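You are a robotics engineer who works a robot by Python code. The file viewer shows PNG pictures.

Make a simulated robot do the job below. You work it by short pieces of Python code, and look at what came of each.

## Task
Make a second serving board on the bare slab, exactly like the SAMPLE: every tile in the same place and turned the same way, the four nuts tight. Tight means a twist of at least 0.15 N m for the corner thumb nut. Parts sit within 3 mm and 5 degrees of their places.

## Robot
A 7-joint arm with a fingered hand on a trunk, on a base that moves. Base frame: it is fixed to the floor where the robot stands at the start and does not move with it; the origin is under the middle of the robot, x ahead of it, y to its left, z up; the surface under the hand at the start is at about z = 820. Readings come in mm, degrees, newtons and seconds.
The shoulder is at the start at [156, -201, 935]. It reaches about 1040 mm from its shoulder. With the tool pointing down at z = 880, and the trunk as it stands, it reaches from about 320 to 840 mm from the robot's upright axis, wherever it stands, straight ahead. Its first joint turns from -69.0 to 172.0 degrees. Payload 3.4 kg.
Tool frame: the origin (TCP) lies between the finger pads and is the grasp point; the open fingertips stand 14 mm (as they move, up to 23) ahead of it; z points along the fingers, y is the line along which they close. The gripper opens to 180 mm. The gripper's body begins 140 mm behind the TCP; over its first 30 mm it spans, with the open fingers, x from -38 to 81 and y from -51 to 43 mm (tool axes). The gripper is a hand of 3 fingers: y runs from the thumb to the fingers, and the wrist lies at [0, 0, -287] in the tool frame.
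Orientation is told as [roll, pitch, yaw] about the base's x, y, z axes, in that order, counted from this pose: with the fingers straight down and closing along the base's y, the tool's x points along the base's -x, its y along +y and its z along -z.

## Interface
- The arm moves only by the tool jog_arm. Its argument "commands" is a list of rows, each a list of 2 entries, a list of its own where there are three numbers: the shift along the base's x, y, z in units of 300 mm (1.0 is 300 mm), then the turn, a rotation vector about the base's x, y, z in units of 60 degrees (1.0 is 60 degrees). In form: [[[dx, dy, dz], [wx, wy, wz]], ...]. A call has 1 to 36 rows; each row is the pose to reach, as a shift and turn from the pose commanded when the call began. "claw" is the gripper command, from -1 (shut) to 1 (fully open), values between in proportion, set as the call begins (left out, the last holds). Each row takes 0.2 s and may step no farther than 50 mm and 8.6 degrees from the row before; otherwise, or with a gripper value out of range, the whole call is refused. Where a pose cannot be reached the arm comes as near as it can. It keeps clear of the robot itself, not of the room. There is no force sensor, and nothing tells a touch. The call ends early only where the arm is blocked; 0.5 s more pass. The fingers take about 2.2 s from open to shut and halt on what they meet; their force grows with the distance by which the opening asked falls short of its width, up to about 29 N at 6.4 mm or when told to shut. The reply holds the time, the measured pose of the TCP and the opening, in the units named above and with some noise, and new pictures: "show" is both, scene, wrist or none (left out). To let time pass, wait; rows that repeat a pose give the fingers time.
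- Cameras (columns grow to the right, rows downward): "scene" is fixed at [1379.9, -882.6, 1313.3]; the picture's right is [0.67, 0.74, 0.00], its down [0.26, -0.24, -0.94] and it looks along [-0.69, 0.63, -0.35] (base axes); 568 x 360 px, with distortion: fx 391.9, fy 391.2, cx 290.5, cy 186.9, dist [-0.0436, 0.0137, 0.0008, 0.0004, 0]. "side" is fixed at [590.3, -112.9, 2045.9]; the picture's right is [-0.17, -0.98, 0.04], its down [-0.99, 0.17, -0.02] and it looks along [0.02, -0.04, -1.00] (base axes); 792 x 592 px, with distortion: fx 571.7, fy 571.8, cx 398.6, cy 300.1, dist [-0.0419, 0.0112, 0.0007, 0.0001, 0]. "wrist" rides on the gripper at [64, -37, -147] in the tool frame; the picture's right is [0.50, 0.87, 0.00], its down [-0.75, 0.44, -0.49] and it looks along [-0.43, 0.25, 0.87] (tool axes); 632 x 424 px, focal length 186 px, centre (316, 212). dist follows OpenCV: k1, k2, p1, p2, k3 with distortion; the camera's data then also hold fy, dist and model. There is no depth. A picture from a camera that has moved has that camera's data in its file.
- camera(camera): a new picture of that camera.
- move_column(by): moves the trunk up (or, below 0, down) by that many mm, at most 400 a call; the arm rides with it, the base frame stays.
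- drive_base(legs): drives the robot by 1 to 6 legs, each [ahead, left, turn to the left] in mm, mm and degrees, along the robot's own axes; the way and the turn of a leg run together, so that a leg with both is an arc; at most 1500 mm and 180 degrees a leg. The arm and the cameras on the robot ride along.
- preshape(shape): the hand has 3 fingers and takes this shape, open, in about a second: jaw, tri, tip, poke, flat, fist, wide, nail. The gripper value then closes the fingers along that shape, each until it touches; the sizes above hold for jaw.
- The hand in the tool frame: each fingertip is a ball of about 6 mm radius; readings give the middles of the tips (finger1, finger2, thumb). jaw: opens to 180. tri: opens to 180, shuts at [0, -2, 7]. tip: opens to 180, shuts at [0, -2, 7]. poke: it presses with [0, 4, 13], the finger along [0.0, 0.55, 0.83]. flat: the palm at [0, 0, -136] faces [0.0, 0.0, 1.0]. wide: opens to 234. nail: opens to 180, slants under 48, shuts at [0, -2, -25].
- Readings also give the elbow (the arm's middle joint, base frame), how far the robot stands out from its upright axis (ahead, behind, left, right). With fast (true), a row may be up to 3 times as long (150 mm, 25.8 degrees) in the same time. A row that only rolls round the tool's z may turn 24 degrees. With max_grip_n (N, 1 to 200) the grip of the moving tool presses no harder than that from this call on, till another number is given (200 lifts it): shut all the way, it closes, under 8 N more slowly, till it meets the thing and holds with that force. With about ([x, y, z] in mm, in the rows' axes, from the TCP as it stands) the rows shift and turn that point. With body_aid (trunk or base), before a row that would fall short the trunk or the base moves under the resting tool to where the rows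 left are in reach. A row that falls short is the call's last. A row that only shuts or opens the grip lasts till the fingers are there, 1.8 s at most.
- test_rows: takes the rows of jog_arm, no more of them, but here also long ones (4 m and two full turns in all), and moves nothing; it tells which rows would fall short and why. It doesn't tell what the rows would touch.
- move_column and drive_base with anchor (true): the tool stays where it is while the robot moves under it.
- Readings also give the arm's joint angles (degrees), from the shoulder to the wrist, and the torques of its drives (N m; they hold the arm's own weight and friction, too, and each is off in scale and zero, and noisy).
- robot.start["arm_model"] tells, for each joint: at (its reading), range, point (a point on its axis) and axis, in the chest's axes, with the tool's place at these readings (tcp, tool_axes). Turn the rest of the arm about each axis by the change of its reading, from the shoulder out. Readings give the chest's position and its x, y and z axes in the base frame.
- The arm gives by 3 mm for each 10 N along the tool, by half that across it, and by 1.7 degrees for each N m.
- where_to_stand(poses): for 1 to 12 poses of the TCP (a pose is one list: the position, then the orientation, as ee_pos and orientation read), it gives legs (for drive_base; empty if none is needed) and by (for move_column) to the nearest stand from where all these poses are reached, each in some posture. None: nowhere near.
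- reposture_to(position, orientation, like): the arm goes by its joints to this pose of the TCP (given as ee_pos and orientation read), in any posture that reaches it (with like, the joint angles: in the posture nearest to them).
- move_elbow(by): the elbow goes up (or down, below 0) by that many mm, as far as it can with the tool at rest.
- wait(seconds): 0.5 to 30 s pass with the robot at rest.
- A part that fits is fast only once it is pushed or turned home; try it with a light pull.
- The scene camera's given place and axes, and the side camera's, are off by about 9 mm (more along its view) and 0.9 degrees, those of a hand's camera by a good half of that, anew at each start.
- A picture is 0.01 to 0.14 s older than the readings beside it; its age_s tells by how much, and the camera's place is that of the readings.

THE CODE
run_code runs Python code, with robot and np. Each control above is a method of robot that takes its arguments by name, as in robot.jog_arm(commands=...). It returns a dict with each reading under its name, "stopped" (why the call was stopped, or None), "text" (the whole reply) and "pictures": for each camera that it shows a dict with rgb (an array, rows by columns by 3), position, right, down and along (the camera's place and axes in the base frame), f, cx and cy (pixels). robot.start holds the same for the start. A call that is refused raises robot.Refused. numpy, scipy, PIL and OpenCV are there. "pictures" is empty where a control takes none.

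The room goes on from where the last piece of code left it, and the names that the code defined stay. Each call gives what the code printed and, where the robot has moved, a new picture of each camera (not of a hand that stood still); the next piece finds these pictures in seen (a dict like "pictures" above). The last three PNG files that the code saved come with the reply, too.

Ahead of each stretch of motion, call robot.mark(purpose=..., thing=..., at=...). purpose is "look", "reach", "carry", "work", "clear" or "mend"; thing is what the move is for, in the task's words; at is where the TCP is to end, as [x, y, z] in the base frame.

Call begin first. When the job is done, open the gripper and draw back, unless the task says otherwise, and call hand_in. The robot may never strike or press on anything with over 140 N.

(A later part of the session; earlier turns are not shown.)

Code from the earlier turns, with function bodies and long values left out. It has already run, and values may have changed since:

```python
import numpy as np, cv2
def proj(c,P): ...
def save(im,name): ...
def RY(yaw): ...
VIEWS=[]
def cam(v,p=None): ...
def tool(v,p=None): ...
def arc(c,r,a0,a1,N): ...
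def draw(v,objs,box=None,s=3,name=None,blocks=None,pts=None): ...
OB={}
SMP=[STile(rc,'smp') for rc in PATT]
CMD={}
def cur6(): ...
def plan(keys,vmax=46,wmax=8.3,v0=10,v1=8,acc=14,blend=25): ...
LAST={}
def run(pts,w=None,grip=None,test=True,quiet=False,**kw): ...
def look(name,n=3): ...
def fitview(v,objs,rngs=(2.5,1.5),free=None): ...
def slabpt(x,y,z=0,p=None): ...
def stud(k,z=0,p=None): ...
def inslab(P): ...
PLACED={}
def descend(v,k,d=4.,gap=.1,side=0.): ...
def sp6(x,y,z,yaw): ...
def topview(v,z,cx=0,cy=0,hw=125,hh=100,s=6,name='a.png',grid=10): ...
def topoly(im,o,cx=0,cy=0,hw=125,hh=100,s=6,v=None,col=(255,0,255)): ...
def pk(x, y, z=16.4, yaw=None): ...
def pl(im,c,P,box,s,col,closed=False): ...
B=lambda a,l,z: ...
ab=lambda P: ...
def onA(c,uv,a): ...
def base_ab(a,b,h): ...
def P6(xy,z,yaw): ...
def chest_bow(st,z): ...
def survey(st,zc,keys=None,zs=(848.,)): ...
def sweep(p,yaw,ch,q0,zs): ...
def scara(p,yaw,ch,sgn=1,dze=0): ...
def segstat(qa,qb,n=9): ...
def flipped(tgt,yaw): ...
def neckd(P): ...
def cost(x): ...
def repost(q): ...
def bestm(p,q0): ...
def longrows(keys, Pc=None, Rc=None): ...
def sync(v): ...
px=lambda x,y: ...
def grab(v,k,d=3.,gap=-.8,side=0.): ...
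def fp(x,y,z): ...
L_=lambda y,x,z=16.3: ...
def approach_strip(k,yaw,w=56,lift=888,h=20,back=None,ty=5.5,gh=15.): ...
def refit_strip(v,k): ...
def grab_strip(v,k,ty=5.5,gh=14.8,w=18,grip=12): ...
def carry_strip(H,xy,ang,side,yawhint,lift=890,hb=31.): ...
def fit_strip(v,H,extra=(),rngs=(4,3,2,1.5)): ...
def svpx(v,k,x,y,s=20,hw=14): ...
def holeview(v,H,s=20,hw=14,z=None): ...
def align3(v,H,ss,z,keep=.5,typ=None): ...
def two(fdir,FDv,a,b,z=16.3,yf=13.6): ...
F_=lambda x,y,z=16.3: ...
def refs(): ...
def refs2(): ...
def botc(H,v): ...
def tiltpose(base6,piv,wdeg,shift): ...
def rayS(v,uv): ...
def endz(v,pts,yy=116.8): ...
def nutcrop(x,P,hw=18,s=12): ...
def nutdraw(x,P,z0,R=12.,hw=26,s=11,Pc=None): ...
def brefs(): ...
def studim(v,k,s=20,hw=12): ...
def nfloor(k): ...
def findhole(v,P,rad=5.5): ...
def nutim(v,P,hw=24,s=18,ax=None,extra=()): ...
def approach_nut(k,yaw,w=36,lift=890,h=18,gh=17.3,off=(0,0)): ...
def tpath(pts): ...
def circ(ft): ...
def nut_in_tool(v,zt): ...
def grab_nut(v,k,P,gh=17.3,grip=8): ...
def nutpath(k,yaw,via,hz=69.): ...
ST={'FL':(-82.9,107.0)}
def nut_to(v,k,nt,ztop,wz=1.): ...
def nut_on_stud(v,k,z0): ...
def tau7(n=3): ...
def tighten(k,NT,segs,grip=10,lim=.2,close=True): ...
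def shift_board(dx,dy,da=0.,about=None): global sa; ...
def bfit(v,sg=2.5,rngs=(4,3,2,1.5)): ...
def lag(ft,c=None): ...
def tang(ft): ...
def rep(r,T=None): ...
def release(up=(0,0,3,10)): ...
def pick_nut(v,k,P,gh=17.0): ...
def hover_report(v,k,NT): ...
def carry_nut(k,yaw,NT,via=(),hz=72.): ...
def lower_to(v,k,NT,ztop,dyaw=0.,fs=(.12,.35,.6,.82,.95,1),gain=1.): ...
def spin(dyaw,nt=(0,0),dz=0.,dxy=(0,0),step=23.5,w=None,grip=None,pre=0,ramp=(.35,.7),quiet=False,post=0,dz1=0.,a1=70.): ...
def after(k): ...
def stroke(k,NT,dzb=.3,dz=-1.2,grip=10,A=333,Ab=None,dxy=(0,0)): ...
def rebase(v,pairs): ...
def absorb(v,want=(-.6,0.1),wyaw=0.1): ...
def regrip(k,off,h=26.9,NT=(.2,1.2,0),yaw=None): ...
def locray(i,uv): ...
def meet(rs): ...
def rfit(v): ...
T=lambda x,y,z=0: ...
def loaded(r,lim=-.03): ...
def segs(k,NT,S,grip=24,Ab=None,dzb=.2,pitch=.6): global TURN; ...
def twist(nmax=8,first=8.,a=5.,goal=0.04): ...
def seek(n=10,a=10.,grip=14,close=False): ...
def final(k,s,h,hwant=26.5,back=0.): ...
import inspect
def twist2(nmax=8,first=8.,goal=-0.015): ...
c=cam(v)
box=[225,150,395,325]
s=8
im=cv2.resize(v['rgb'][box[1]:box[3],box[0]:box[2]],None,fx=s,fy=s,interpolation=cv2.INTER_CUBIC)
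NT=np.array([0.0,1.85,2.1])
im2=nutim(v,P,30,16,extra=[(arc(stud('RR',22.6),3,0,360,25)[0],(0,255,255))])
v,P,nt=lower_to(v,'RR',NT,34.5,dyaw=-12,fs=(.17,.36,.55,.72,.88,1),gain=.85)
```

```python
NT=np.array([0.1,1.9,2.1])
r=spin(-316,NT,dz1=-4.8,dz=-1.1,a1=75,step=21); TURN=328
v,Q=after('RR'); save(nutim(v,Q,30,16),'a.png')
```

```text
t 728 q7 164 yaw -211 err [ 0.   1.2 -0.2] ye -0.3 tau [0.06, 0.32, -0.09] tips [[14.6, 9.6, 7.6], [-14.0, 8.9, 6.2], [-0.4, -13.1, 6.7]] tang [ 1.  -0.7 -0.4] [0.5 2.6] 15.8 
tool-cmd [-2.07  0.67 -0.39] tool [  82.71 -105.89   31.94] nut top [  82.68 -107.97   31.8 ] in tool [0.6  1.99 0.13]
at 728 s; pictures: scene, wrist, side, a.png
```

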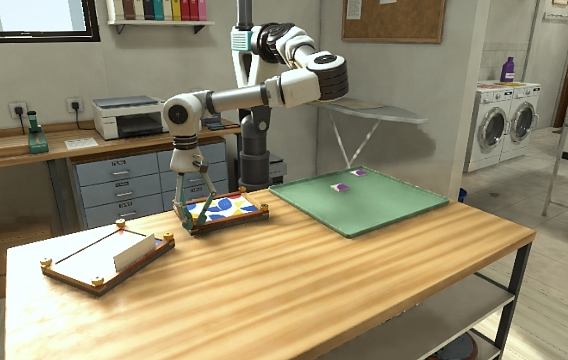

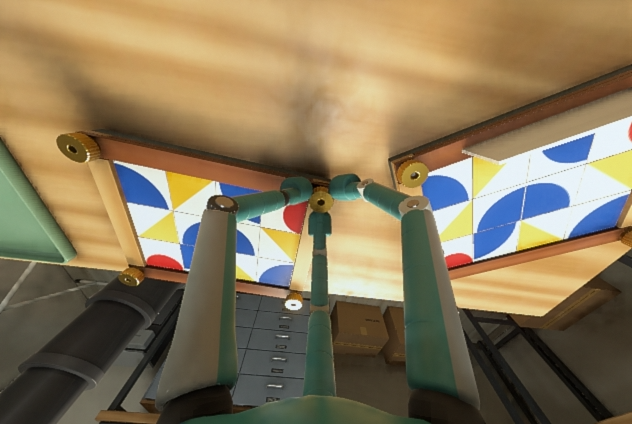

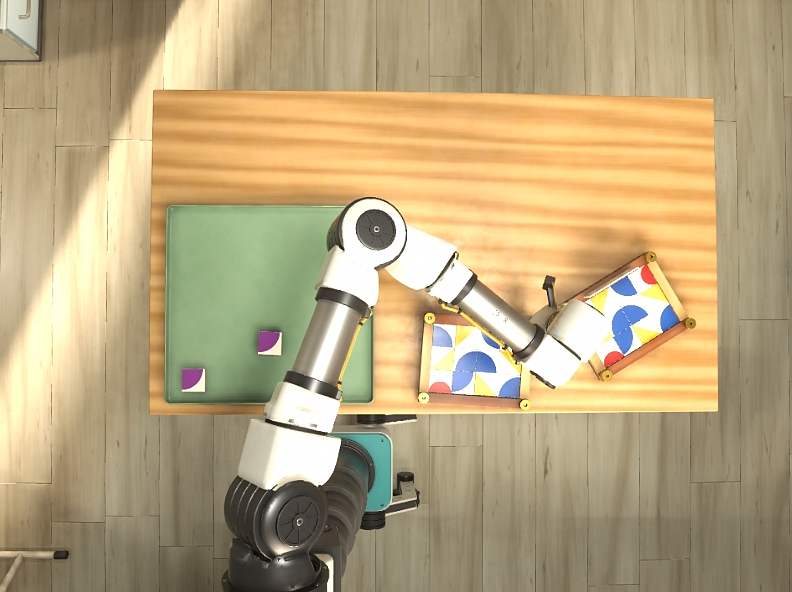

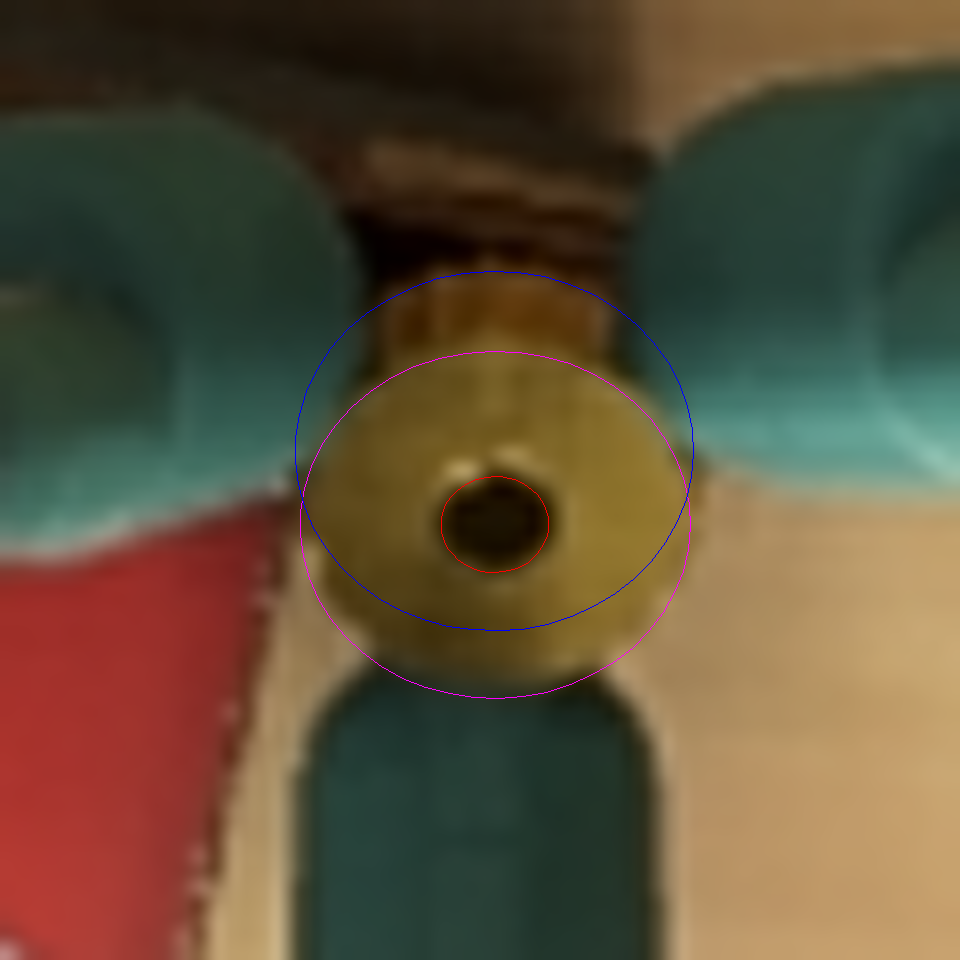

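```python
print(v['r']['joint torques'], v['r']['ee_pos'], cur6())
for x in VIEWS:
    if x['name'].startswith(('NFL','NRL','NFR','NRR')) and not 'rel' in x['name']:
        n=int(x['name'][3:])
        if n in (165,166,167,169,170,171,185,186,187,188,189,203,204,205,206,207) or x['name'].startswith('NRR'):
            tp,tR=tool(x); P2,rr=findhole(x,tp+tR@np.array([0,1.8,2.]))
            print(x['name'],'h %.2f'%(tp[2]-833.16),'cmd h %.2f'%(x['cmd'][2]-833.16),'read %.1f'%(x['r']['ee_pos'][2]-833.16),proj(cam(x),P2).round(2),'r %.2f'%rr,x['r']['joint torques'][3:],circ(x['r']['fingertips'])[0].round(1))
c=cam(v); box=[50,110,400,325]; s=5
im=cv2.resize(v['rgb'][box[1]:box[3],box[0]:box[2]],None,fx=s,fy=s,interpolation=cv2.INTER_CUBIC)
for k in ST: pl(im,c,arc(stud(k,26.2 if k!='RR' else 29.5),3.1,0,360,25)[0],box,s,(0,255,255),True)
save(im,'a.png')
```

```text
[-17.62, 10.01, -7.03, 4.91, 0.06, 0.32, -0.09] [510.1, -414.0, 865.3] [ 510.0566677  -415.1621449   865.49223737 -211.            0.
    0.        ]
NFL165 h 38.21 cmd h 38.28 read 39.8 [320.58 201.28] r 2.87 [5.65, 0.92, -0.01, -0.19] [0.2 1.7]
NFL166 h 36.95 cmd h 37.88 read 37.6 [320.64 200.54] r 3.58 [5.59, 0.71, 0.01, -0.15] [0.2 2.1]
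NFL167 h 34.86 cmd h 36.68 read 37.3 [320.1 201. ] r 2.91 [5.43, 0.79, -0.38, -0.14] [1.4 1.2]
NFL169 h 31.39 cmd h 32.08 read 32.8 [320.48 200.86] r 2.94 [4.7, 0.67, -0.05, -0.11] [1.8 0.6]
NFL170 h 30.34 cmd h 31.48 read 31.2 [320.77 201.3 ] r 2.96 [4.88, 0.68, 0.15, -0.11] [1.2 1.6]
NFL171 h 29.19 cmd h 30.58 read 31.4 [320.81 201.8 ] r 2.92 [5.2, 0.8, -0.17, -0.12] [1. 2.]
NRL185 h 35.60 cmd h 36.44 read 36.6 [320.18 202.72] r 3.02 [3.4, 0.81, 0.28, -0.17] [-0.5  2.4]
NRL186 h 30.64 cmd h 31.24 read 31.4 [319.18 203.77] r 3.24 [2.9, 0.78, 0.08, -0.13] [-0.9  1.8]
NRL187 h 30.00 cmd h 31.04 read 31.1 [319.41 203.9 ] r 3.13 [3.04, 1.38, 0.25, -0.1] [-1.2  1.3]
NRL188 h 29.43 cmd h 30.14 read 30.6 [319.78 203.86] r 2.96 [2.65, 0.94, 0.29, -0.18] [-1.   1.5]
NRL189 h 27.84 cmd h 29.35 read 29.2 [320.29 204.09] r 3.00 [2.16, 1.6, 0.12, -0.15] [-0.2  2.5]
NFR203 h 36.20 cmd h 38.43 read 40.5 [320.24 202.25] r 2.99 [5.48, 0.79, 0.13, -0.21] [-0.1  3. ]
NFR204 h 31.32 cmd h 32.53 read 32.5 [320.45 203.11] r 3.05 [5.21, 0.24, 0.25, -0.15] [-0.3  2.6]
NFR205 h 29.38 cmd h 31.26 read 30.9 [320.03 202.83] r 3.09 [5.76, 0.8, 0.5, -0.17] [0.3 1.8]
NFR206 h 28.44 cmd h 30.29 read 29.6 [320.68 203.17] r 3.05 [5.18, 0.59, 0.26, -0.14] [-0.4  2.7]
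NFR207 h 28.02 cmd h 29.32 read 30.3 [320.47 202.76] r 3.13 [6.28, 0.76, 0.02, -0.22] [0.6 1.8]
NRR225 h 71.41 cmd h 73.20 read 72.9 [320.   202.09] r 3.00 [3.53, 0.85, -0.04, -0.18] [-0.4  2. ]
NRR226 h 43.27 cmd h 44.89 read 44.8 [319.83 202.14] r 3.02 [3.89, 0.84, -0.04, -0.25] [-0.4  2. ]
NRR227 h 36.54 cmd h 38.23 read 38.7 [320.29 202.13] r 3.01 [3.66, 0.72, 0.45, -0.17] [-0.4  2. ]
NRR228 h 31.94 cmd h 32.33 read 32.1 [320.44 202.66] r 3.20 [4.91, 0.06, 0.32, -0.09] [0.5 2.6]
at 728 s; pictures: a.png
```

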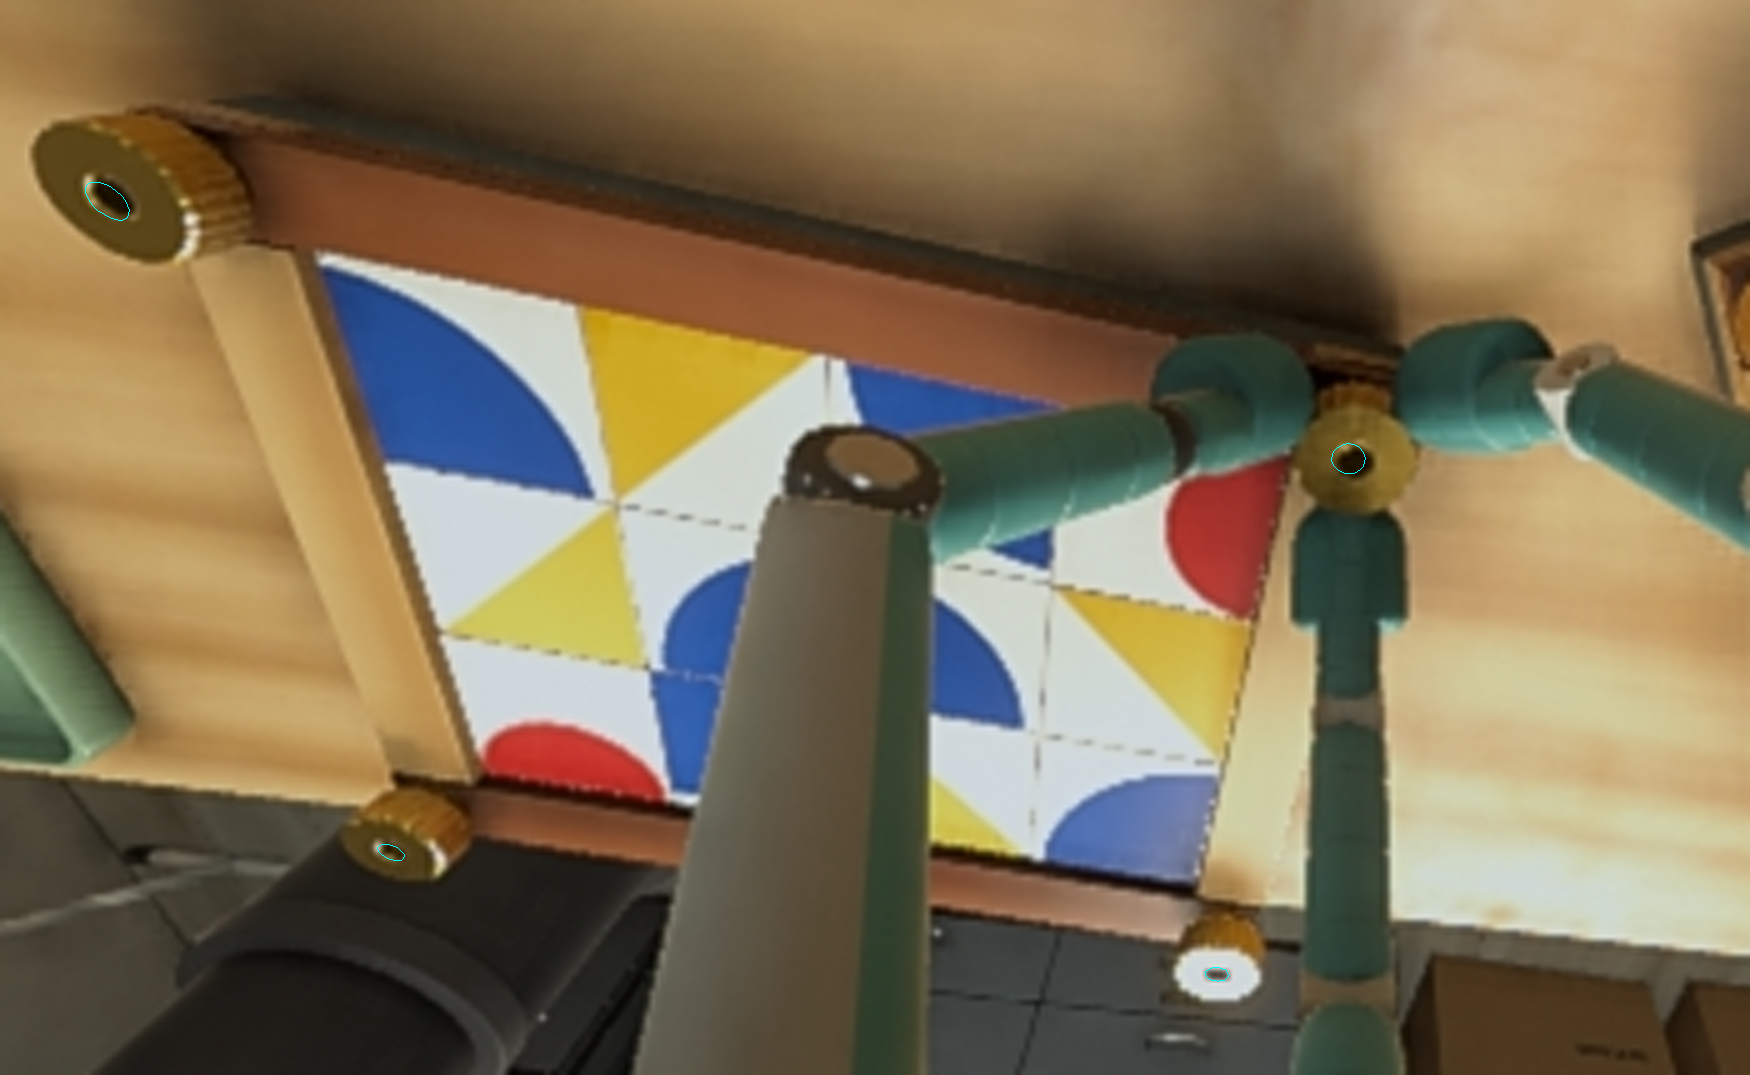

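```python
r,v,Q=stroke('RR',NT,dzb=-.4,dz=-.97,A=331,Ab=331); TURN+=331; save(nutim(v,Q,30,16),'a.png')
```

```text
t 738 q7 164 yaw -211 err [-1.7  1.7 -0.1] ye 0.1 tau [0.92, 0.52, -0.16] tips [[15.1, 8.7, 7.0], [-12.2, 8.9, 6.5], [0.0, -12.9, 5.1]] tang [-0.  -1.6  0. ] [1.4 2.2] 15.2 
tool-cmd [-2.36  1.04 -1.66] tool [  82.34 -105.6    29.3 ] nut top [  82.66 -107.83   30.68] in tool [ 0.95  2.04 -1.39]
at 738 s; pictures: scene, wrist, side, a.png
```

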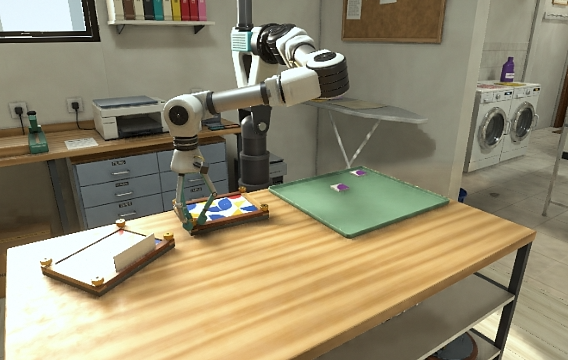

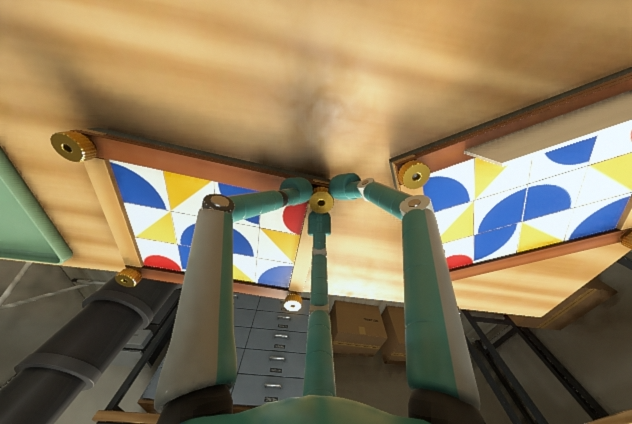

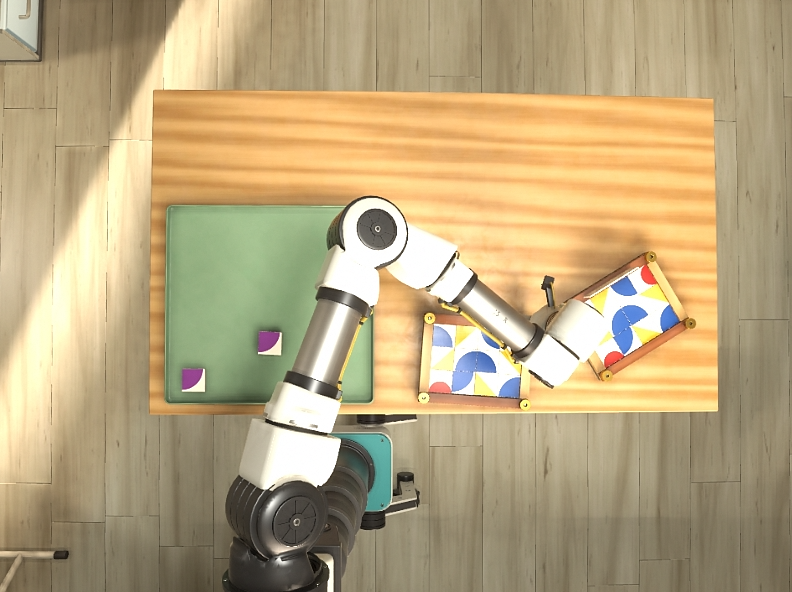

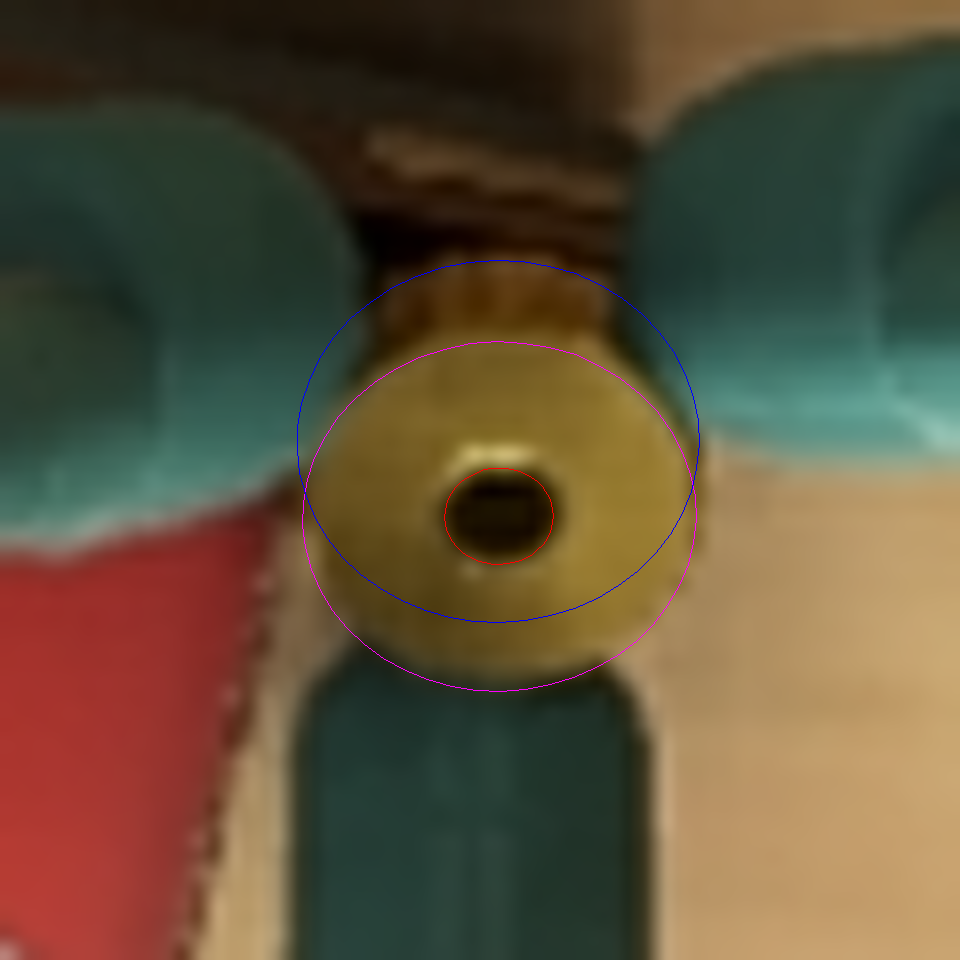

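```python
r,v,Q=stroke('RR',NT,dzb=0.1,dz=-.95,A=331,Ab=331,dxy=(0,0)); TURN+=331
tg=tang(r['fingertips']); assert r['joint torques'][6]<-.04 and np.abs(tg).max()<3 and circ(r['fingertips'])[1]>14
r,v,Q=stroke('RR',NT,dzb=0.1,dz=-.95,A=331,Ab=331); TURN+=331; print(TURN); save(nutim(v,Q,30,16),'a.png')
```

```text
t 748 q7 164 yaw -211 err [-1.2  2.  -2. ] ye 0.0 tau [0.39, 0.35, -0.14] tips [[14.7, 8.5, 6.2], [-14.2, 8.7, 7.0], [0.0, -14.0, 5.2]] tang [ 0.  -0.4  0. ] [0.2 1.9] 15.9 
tool-cmd [-2.39  0.78 -2.18] tool [  82.38 -105.86   27.93] nut top [  82.67 -107.84   29.56] in tool [ 0.85  1.81 -1.63]
t 757 q7 163 yaw -211 err [-1.1  2.5 -0.4] ye 0.2 tau [0.76, 0.48, -0.1] tips [[14.2, 8.5, 6.4], [-13.9, 7.4, 7.2], [-0.1, -12.8, 6.2]] tang [ 0.3  0.5 -0.1] [0.4 2.3] 15.1 
tool-cmd [-2.18  1.02 -1.51] tool [  82.53 -105.58   27.75] nut top [  82.66 -107.81   28.72] in tool [ 0.78  2.09 -0.98]
1321
at 757 s; pictures: scene, wrist, side, a.png
```

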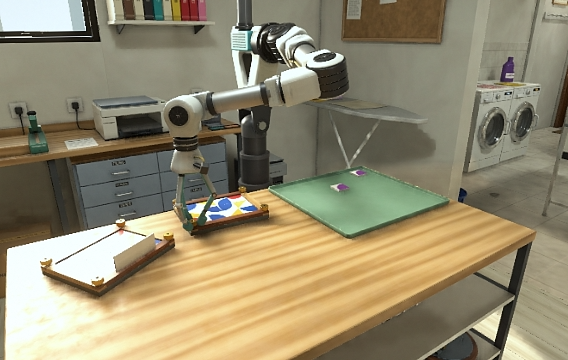

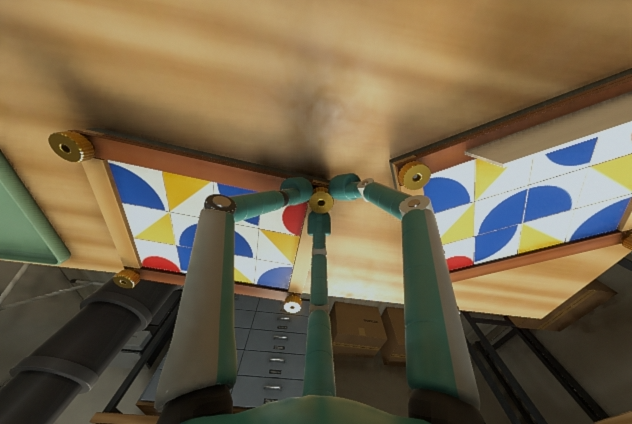

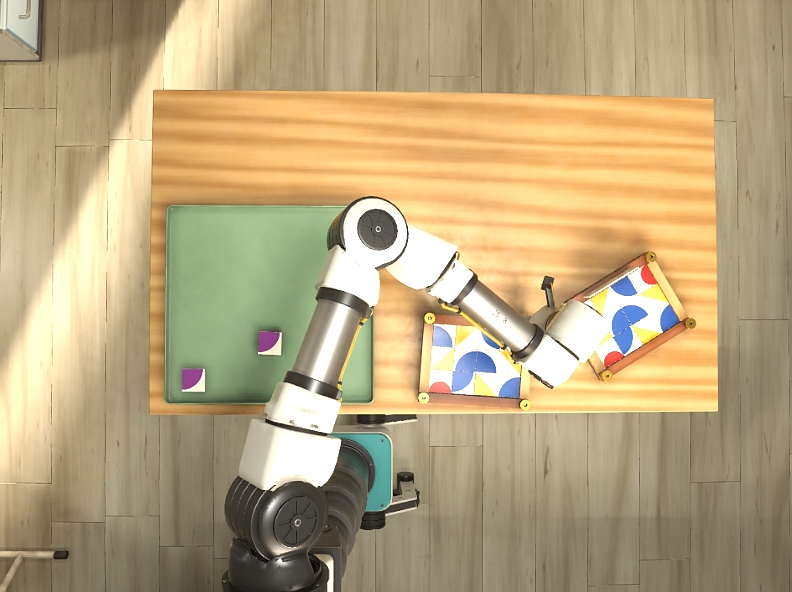

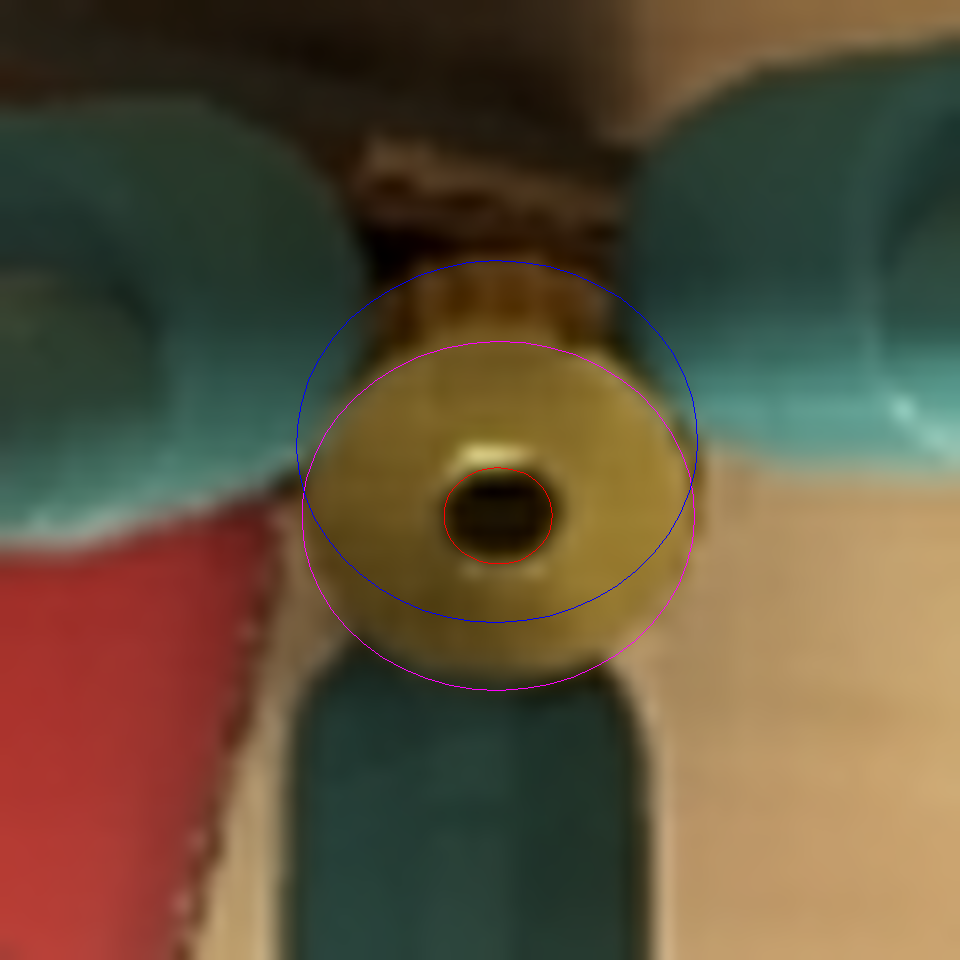

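```python
NT=np.array([0.2,1.9,1.])
spin(326,NT,w=33,pre=1,dz=0.,quiet=True,dxy=tuple((RY(CMD['yaw'])@np.array([0,.3,0]))[:2]))
r=spin(-195,NT,w=10,grip=11,pre=3,dz=-.6); TURN+=195
tg=tang(r['fingertips'])
if r['joint torques'][6]<-.06 and np.abs(tg).max()<2.5 and circ(r['fingertips'])[1]>14:
    y0=CMD['yaw']; res=seek(9,a=10,grip=14); TURN+=y0-CMD['yaw']; print(res,TURN,LAST['r']['joint angles'][6])
v,Q=after('RR'); save(nutim(v,Q,30,16),'a.png')
```

```text
t 766 q7 32 yaw -80 err [-0.4  1.4 -1. ] ye 0.2 tau [0.48, 0.43, -0.17] tips [[14.4, 6.9, 7.4], [-14.7, 7.0, 7.0], [-0.1, -14.0, 6.1]] tang [-1.2  1.3 -0.1] [-0.2  1.5] 15.5 
yaw -90 err [-0.7  0.9 -1.4] ye 0.3 tau [1.28, 0.11, -0.15] tips [[14.0, 7.4, 6.3], [-14.3, 6.7, 6.2], [0.2, -13.0, 6.3]] tang [-0.6  1.3  0.2] [-0.  2.] 15.0 
yaw -100 err [-0.6  0.5 -1.3] ye 0.4 tau [1.18, 0.57, -0.06] tips [[14.6, 7.3, 6.1], [-13.3, 8.1, 6.7], [0.0, -14.0, 6.1]] tang [-1.  -0.4  0. ] [0.5 1.3] 15.3 
resists after 20
True 1536.0 52.4
tool-cmd [-1.65  0.27 -2.49] tool [  81.03 -108.76   26.17] nut top [  81.84 -107.2    27.43] in tool [ 1.5   0.91 -1.25]
at 768 s; pictures: scene, wrist, side, a.png
```

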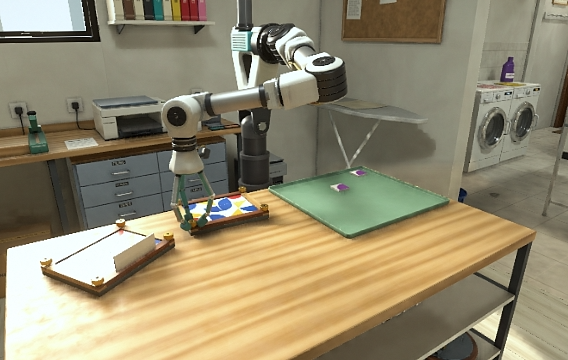

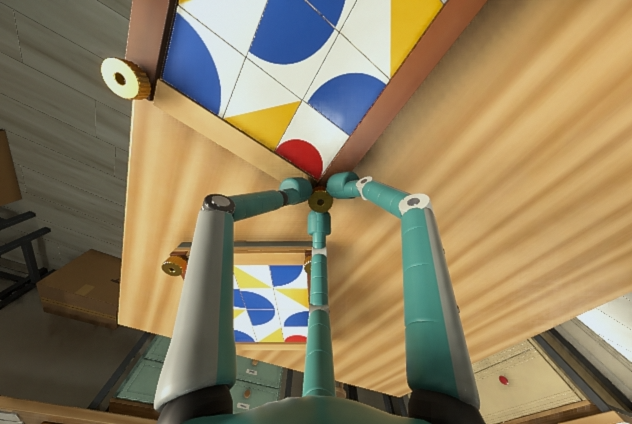

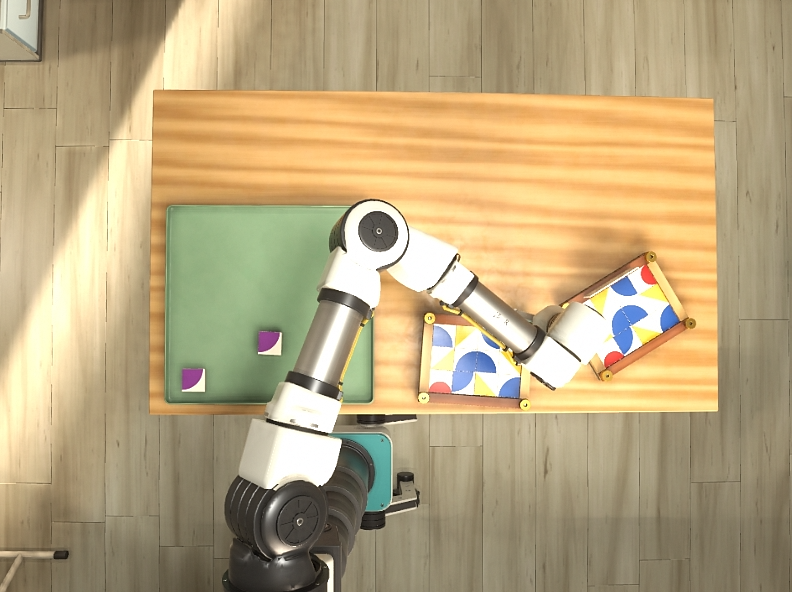

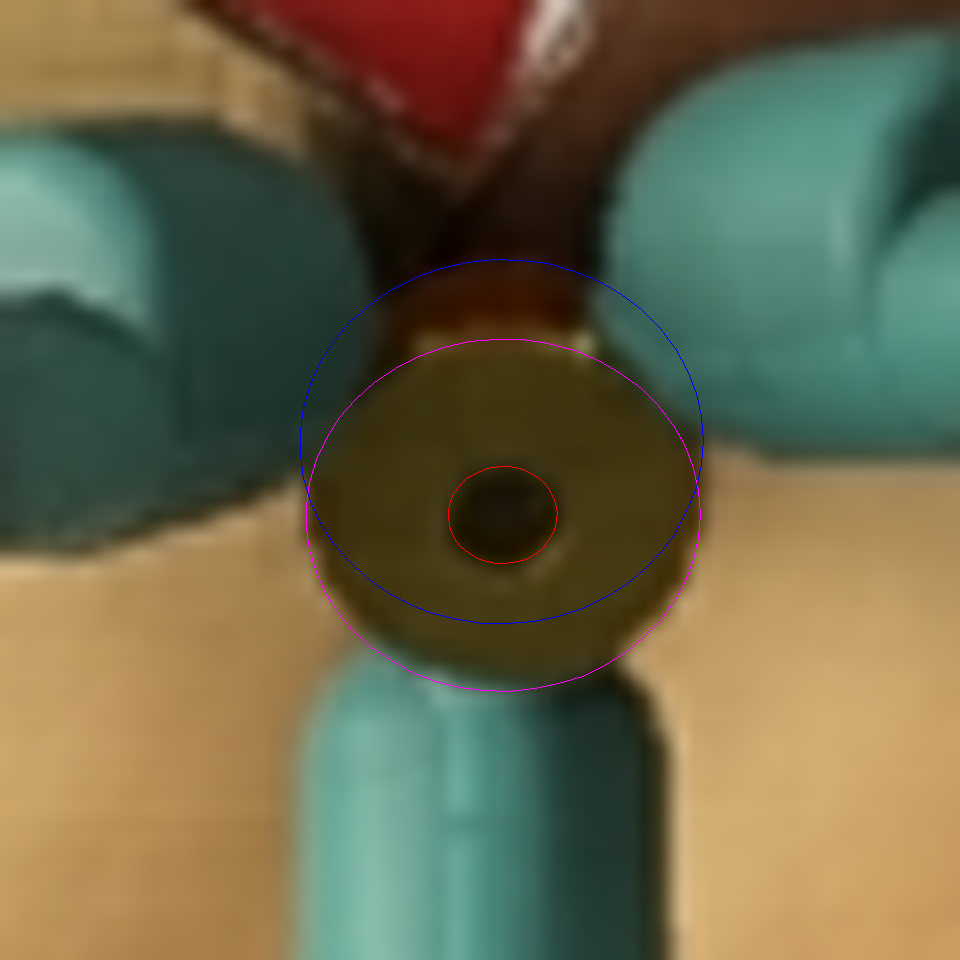

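```python
def seek2(n=10,a=8.):
    r=LAST['r']; c0=circ(r['fingertips'])[0]
    for i in range(n):
        if LAST['r']['joint angles'][6]+a>168: print('wrist at its end'); return None
        r=spin(-a,np.r_[c0,0],quiet=True); T=[r['joint torques'][6]]; ft=np.array(r['fingertips']); tg=tang(ft)
        if tg.max()>3 or tg.min()<-4.8 or ft[:,2].min()<3: rep(r); print('grip going'); run([cur6()]*2,w=34,test=False); return False
        while len(T)<3 and np.mean(T)>-.10 and tg[:2].mean()>-1.9:
            r=robot.wait(seconds=.5); LAST['r']=r; T.append(r['joint torques'][6])
        rep(r,T)
        if (np.mean(T)>-.085 and len(T)==3) or tg[:2].mean()<-1.9: print('resists after',(i+1)*a); return True
    return None
y0=CMD['yaw']; res=seek2(9,8.); TURN+=y0-CMD['yaw']; print(res,TURN,LAST['r']['joint angles'][6])
v,Q=after('RR'); save(nutim(v,Q,30,16),'a.png')
```

```text
yaw -108 err [-0.8  1.  -1.3] ye 0.4 tau [1.13, 0.51, 0.0] tips [[14.8, 6.1, 6.0], [-12.1, 9.7, 6.4], [-0.2, -13.1, 5.9]] tang [-2.1 -2.4 -0.2] [0.5 1.8] 14.9 ('T', [0.0], 0.0)
resists after 8.0
True 1544.0 60.1
tool-cmd [-2.11  0.52 -2.27] tool [  80.46 -108.44   26.39] nut top [  81.56 -107.23   27.85] in tool [ 1.28  1.01 -1.46]
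at 769 s; pictures: scene, wrist, side, a.png
```

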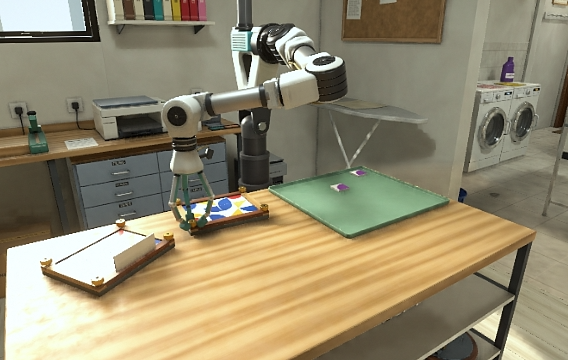

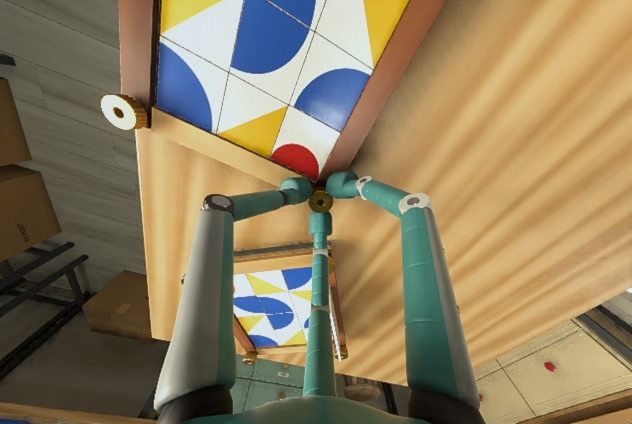

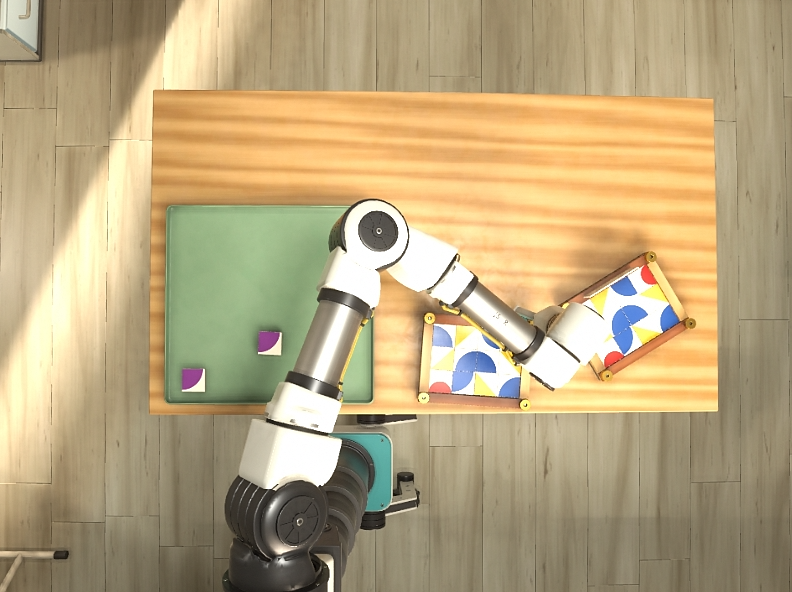

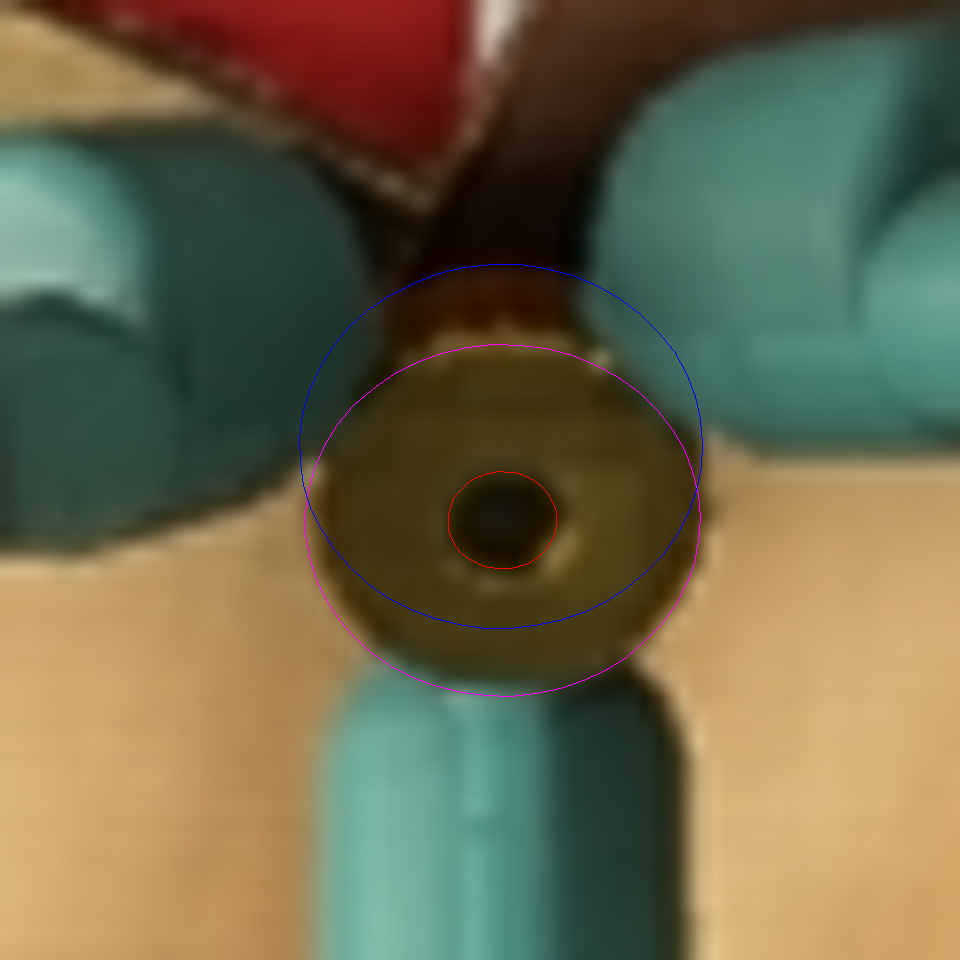

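```python
T=[0.0]
for i in range(4):
    r=robot.wait(seconds=.5); LAST['r']=r; T.append(r['joint torques'][6]); rep(r,T); ft=np.array(r['fingertips']); tg=tang(ft)
    if tg.max()>3 or tg.min()<-4. or ft[:,2].min()<3.5: print('grip going'); run([cur6()]*2,w=34,test=False); break
```

```text
yaw -108 err [-0.5  2.4 -0.1] ye 0.4 tau [1.05, 0.37, -0.08] tips [[14.1, 5.6, 5.9], [-13.5, 8.5, 5.6], [-0.2, -13.1, 5.9]] tang [-2.2 -0.6 -0.2] [-0.3  1.8] 14.9 ('T', [0.0, -0.08], -0.04)
yaw -108 err [-0.2  1.  -0.4] ye 0.4 tau [1.35, -0.11, -0.04] tips [[14.1, 5.6, 5.9], [-14.5, 8.6, 5.4], [-0.2, -13.1, 5.9]] tang [-2.2 -0.2 -0.2] [-0.7  2.1] 15.2 ('T', [0.0, -0.08, -0.04], -0.04)
yaw -108 err [-0.2  1.  -0.4] ye 0.4 tau [1.52, -0.24, 0.0] tips [[14.2, 6.8, 6.3], [-14.5, 8.6, 5.4], [-0.2, -13.1, 5.9]] tang [-1.2 -0.2 -0.2] [-0.5  2.3] 15.4 ('T', [0.0, -0.08, -0.04, 0.0], -0.03)
yaw -108 err [-0.2  0.9 -0.4] ye 0.5 tau [1.46, -0.41, 0.02] tips [[14.2, 6.8, 6.3], [-14.5, 8.6, 5.4], [-0.2, -13.1, 5.9]] tang [-1.2 -0.2 -0.2] [-0.5  2.3] 15.4 ('T', [0.0, -0.08, -0.04, 0.0, 0.02], -0.02)
at 771 s; pictures: scene, wrist, side
```

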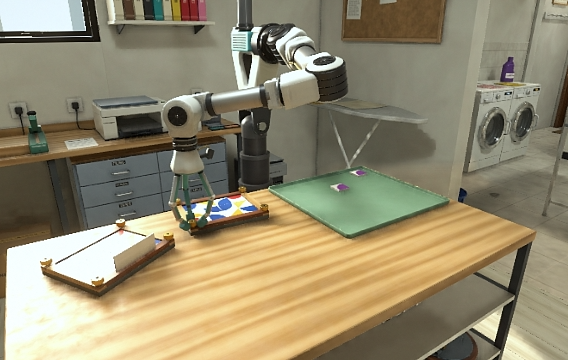

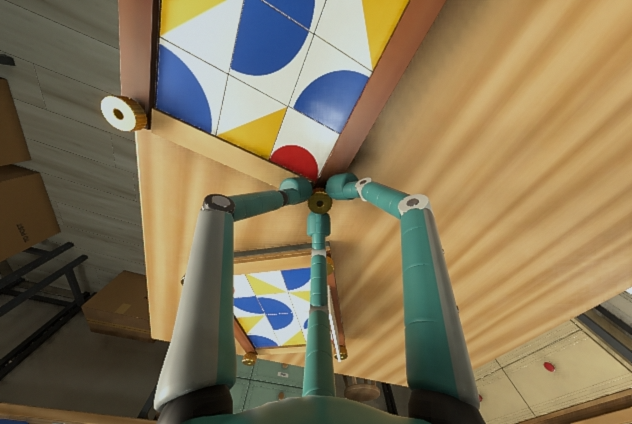

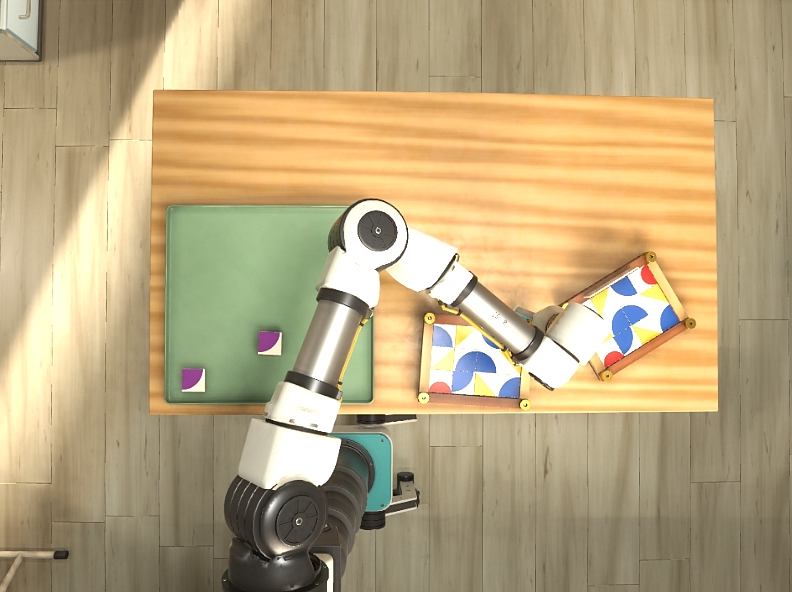

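```python
c=cur6(); c[:3]+=RY(CMD['yaw'])@np.array([0.,.3,-.3])
robot.mark(purpose='work',thing='nut',at=[float(x) for x in c[:3]])
r=run([cur6(),c,c],w=31,test=False,quiet=True)
v=look('NRR',2); tp,tR=bfit(v); P2,rr=findhole(v,slabpt(*ST['RR'],26.2)); s=(P2-tp)@tR; print('tool',inslab(tp).round(2),'nut in tool',s.round(2))
assert 25.3<inslab(tp)[2]<27.7 and np.linalg.norm(s[:2]-[.2,1.5])<1.6
r=run([c]*5,w=10,grip=24,test=False,quiet=True); rep(r)
ok=twist2(nmax=7,first=7.,goal=0.0); print(ok)
if ok: release()
```

```text
tool [  80.98 -107.56   27.27] nut in tool [-0.2   1.17  1.08]
yaw -108 err [-0.2  2.3 -2.4] ye 0.0 tau [0.53, -0.25, -0.29] tips [[12.6, 7.5, 5.9], [-13.4, 7.7, 6.0], [0.0, -14.6, 5.0]] tang [0.2 0.  0. ] [-0.5  0.3] 14.9 
tot 7.0 yaw -115 err [-0.5  2.  -2.5] ye 0.1 tau [0.16, 0.09, -0.12] tips [[13.7, 6.0, 6.7], [-11.9, 7.9, 5.8], [-0.3, -13.5, 5.1]] tang [-1.7 -0.9 -0.3] [0.4 0.7] 14.3 ('T', [-0.08, -0.12], -0.1)
tot 9.5 yaw -118 err [-0.7  1.9 -2.5] ye 0.4 tau [1.18, 0.03, -0.09] tips [[14.1, 7.2, 6.0], [-13.2, 8.2, 6.3], [-0.3, -13.5, 5.1]] tang [-0.8 -0.5 -0.3] [0.2 1.5] 15.0 ('T', [-0.01, 0.0, -0.03, -0.09], -0.033)
tot 11.0 yaw -119 err [-0.7  1.9 -2.5] ye 0.6 tau [1.52, -0.09, 0.02] tips [[14.1, 7.2, 6.0], [-13.2, 8.2, 6.3], [-0.3, -13.5, 5.1]] tang [-0.8 -0.5 -0.3] [0.2 1.5] 15.0 ('T', [0.03, -0.02, 0.02, 0.02], 0.013)
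tight after 11.0
True
[[22.0, 13.4, 7.1], [-20.9, 14.0, 8.1], [-0.2, -24.8, 7.3]] -0.19
at 783 s; pictures: scene, wrist, side
```

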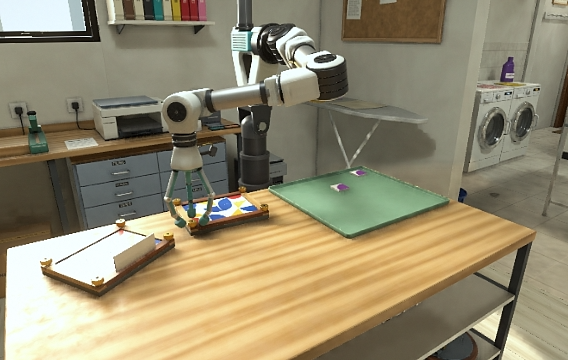

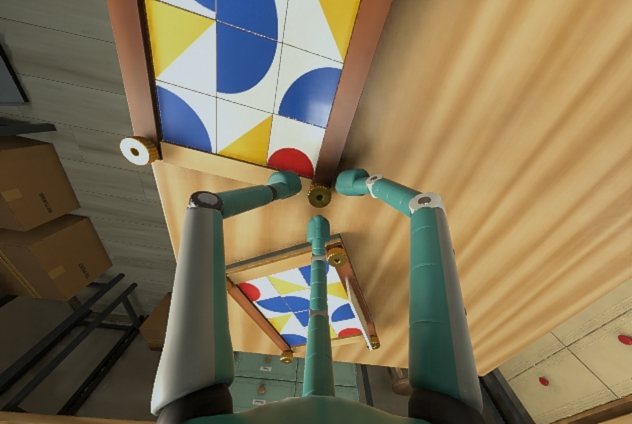

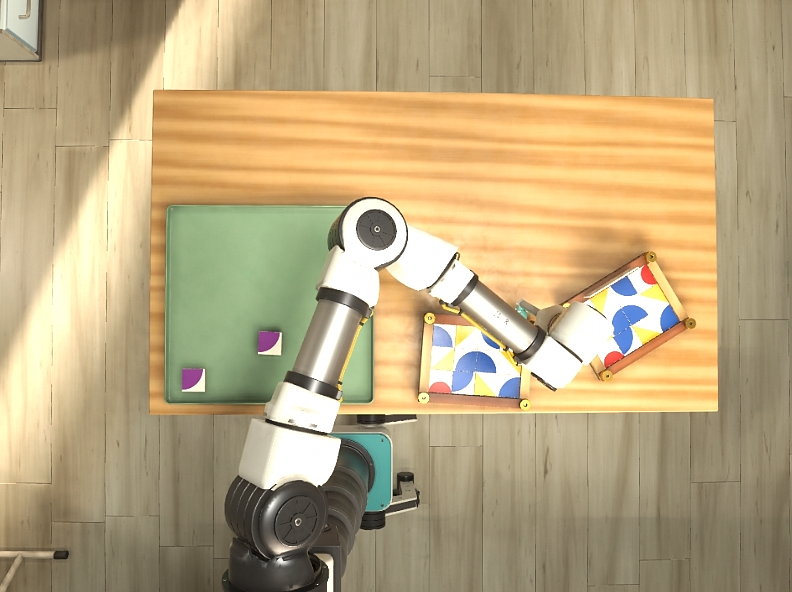

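```python
p=CMD['p'].copy(); end=[670.,-330.,975.]
robot.mark(purpose='clear',thing='serving board',at=end)
pts=plan([[p[0],p[1],925],end+[-75,0,0]],v0=9,acc=12,v1=8,blend=40); print(tpath(pts))
r=run(pts,w=60)
v=look('final',4); tp,tR=bfit(v); print((tp-v['r']['ee_pos']).round(2))
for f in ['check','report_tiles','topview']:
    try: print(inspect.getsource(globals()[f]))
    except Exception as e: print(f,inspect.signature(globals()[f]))
print(type(SMP), SMP if not isinstance(SMP,dict) else list(SMP.keys())[:20], list(PLACED.keys()), list(OB.keys()))
```

```text
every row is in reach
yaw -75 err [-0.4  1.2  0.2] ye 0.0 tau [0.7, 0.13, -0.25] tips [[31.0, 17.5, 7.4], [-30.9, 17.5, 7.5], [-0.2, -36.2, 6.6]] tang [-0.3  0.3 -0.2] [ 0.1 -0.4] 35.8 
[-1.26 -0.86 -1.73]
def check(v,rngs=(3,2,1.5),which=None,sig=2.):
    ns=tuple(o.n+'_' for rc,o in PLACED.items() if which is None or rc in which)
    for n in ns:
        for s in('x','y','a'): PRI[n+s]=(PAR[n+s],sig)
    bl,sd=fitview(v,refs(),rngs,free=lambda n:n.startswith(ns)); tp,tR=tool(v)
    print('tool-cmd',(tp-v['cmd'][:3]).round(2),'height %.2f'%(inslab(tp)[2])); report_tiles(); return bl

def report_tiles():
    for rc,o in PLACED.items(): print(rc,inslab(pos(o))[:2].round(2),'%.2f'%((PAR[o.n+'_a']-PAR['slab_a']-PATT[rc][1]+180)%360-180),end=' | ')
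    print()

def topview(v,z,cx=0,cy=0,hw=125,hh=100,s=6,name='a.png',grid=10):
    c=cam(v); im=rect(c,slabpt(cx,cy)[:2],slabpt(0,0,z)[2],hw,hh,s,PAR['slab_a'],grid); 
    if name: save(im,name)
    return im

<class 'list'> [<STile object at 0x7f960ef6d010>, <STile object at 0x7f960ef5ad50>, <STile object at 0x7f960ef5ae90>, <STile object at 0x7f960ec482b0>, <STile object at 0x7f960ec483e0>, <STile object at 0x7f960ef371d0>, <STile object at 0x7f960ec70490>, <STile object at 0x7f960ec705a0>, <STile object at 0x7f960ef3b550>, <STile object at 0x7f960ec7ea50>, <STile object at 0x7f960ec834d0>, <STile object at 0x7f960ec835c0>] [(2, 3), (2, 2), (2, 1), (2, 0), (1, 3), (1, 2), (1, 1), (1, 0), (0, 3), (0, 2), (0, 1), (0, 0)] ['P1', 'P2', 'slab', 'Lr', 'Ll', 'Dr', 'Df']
at 785 s; pictures: scene, wrist, side
```

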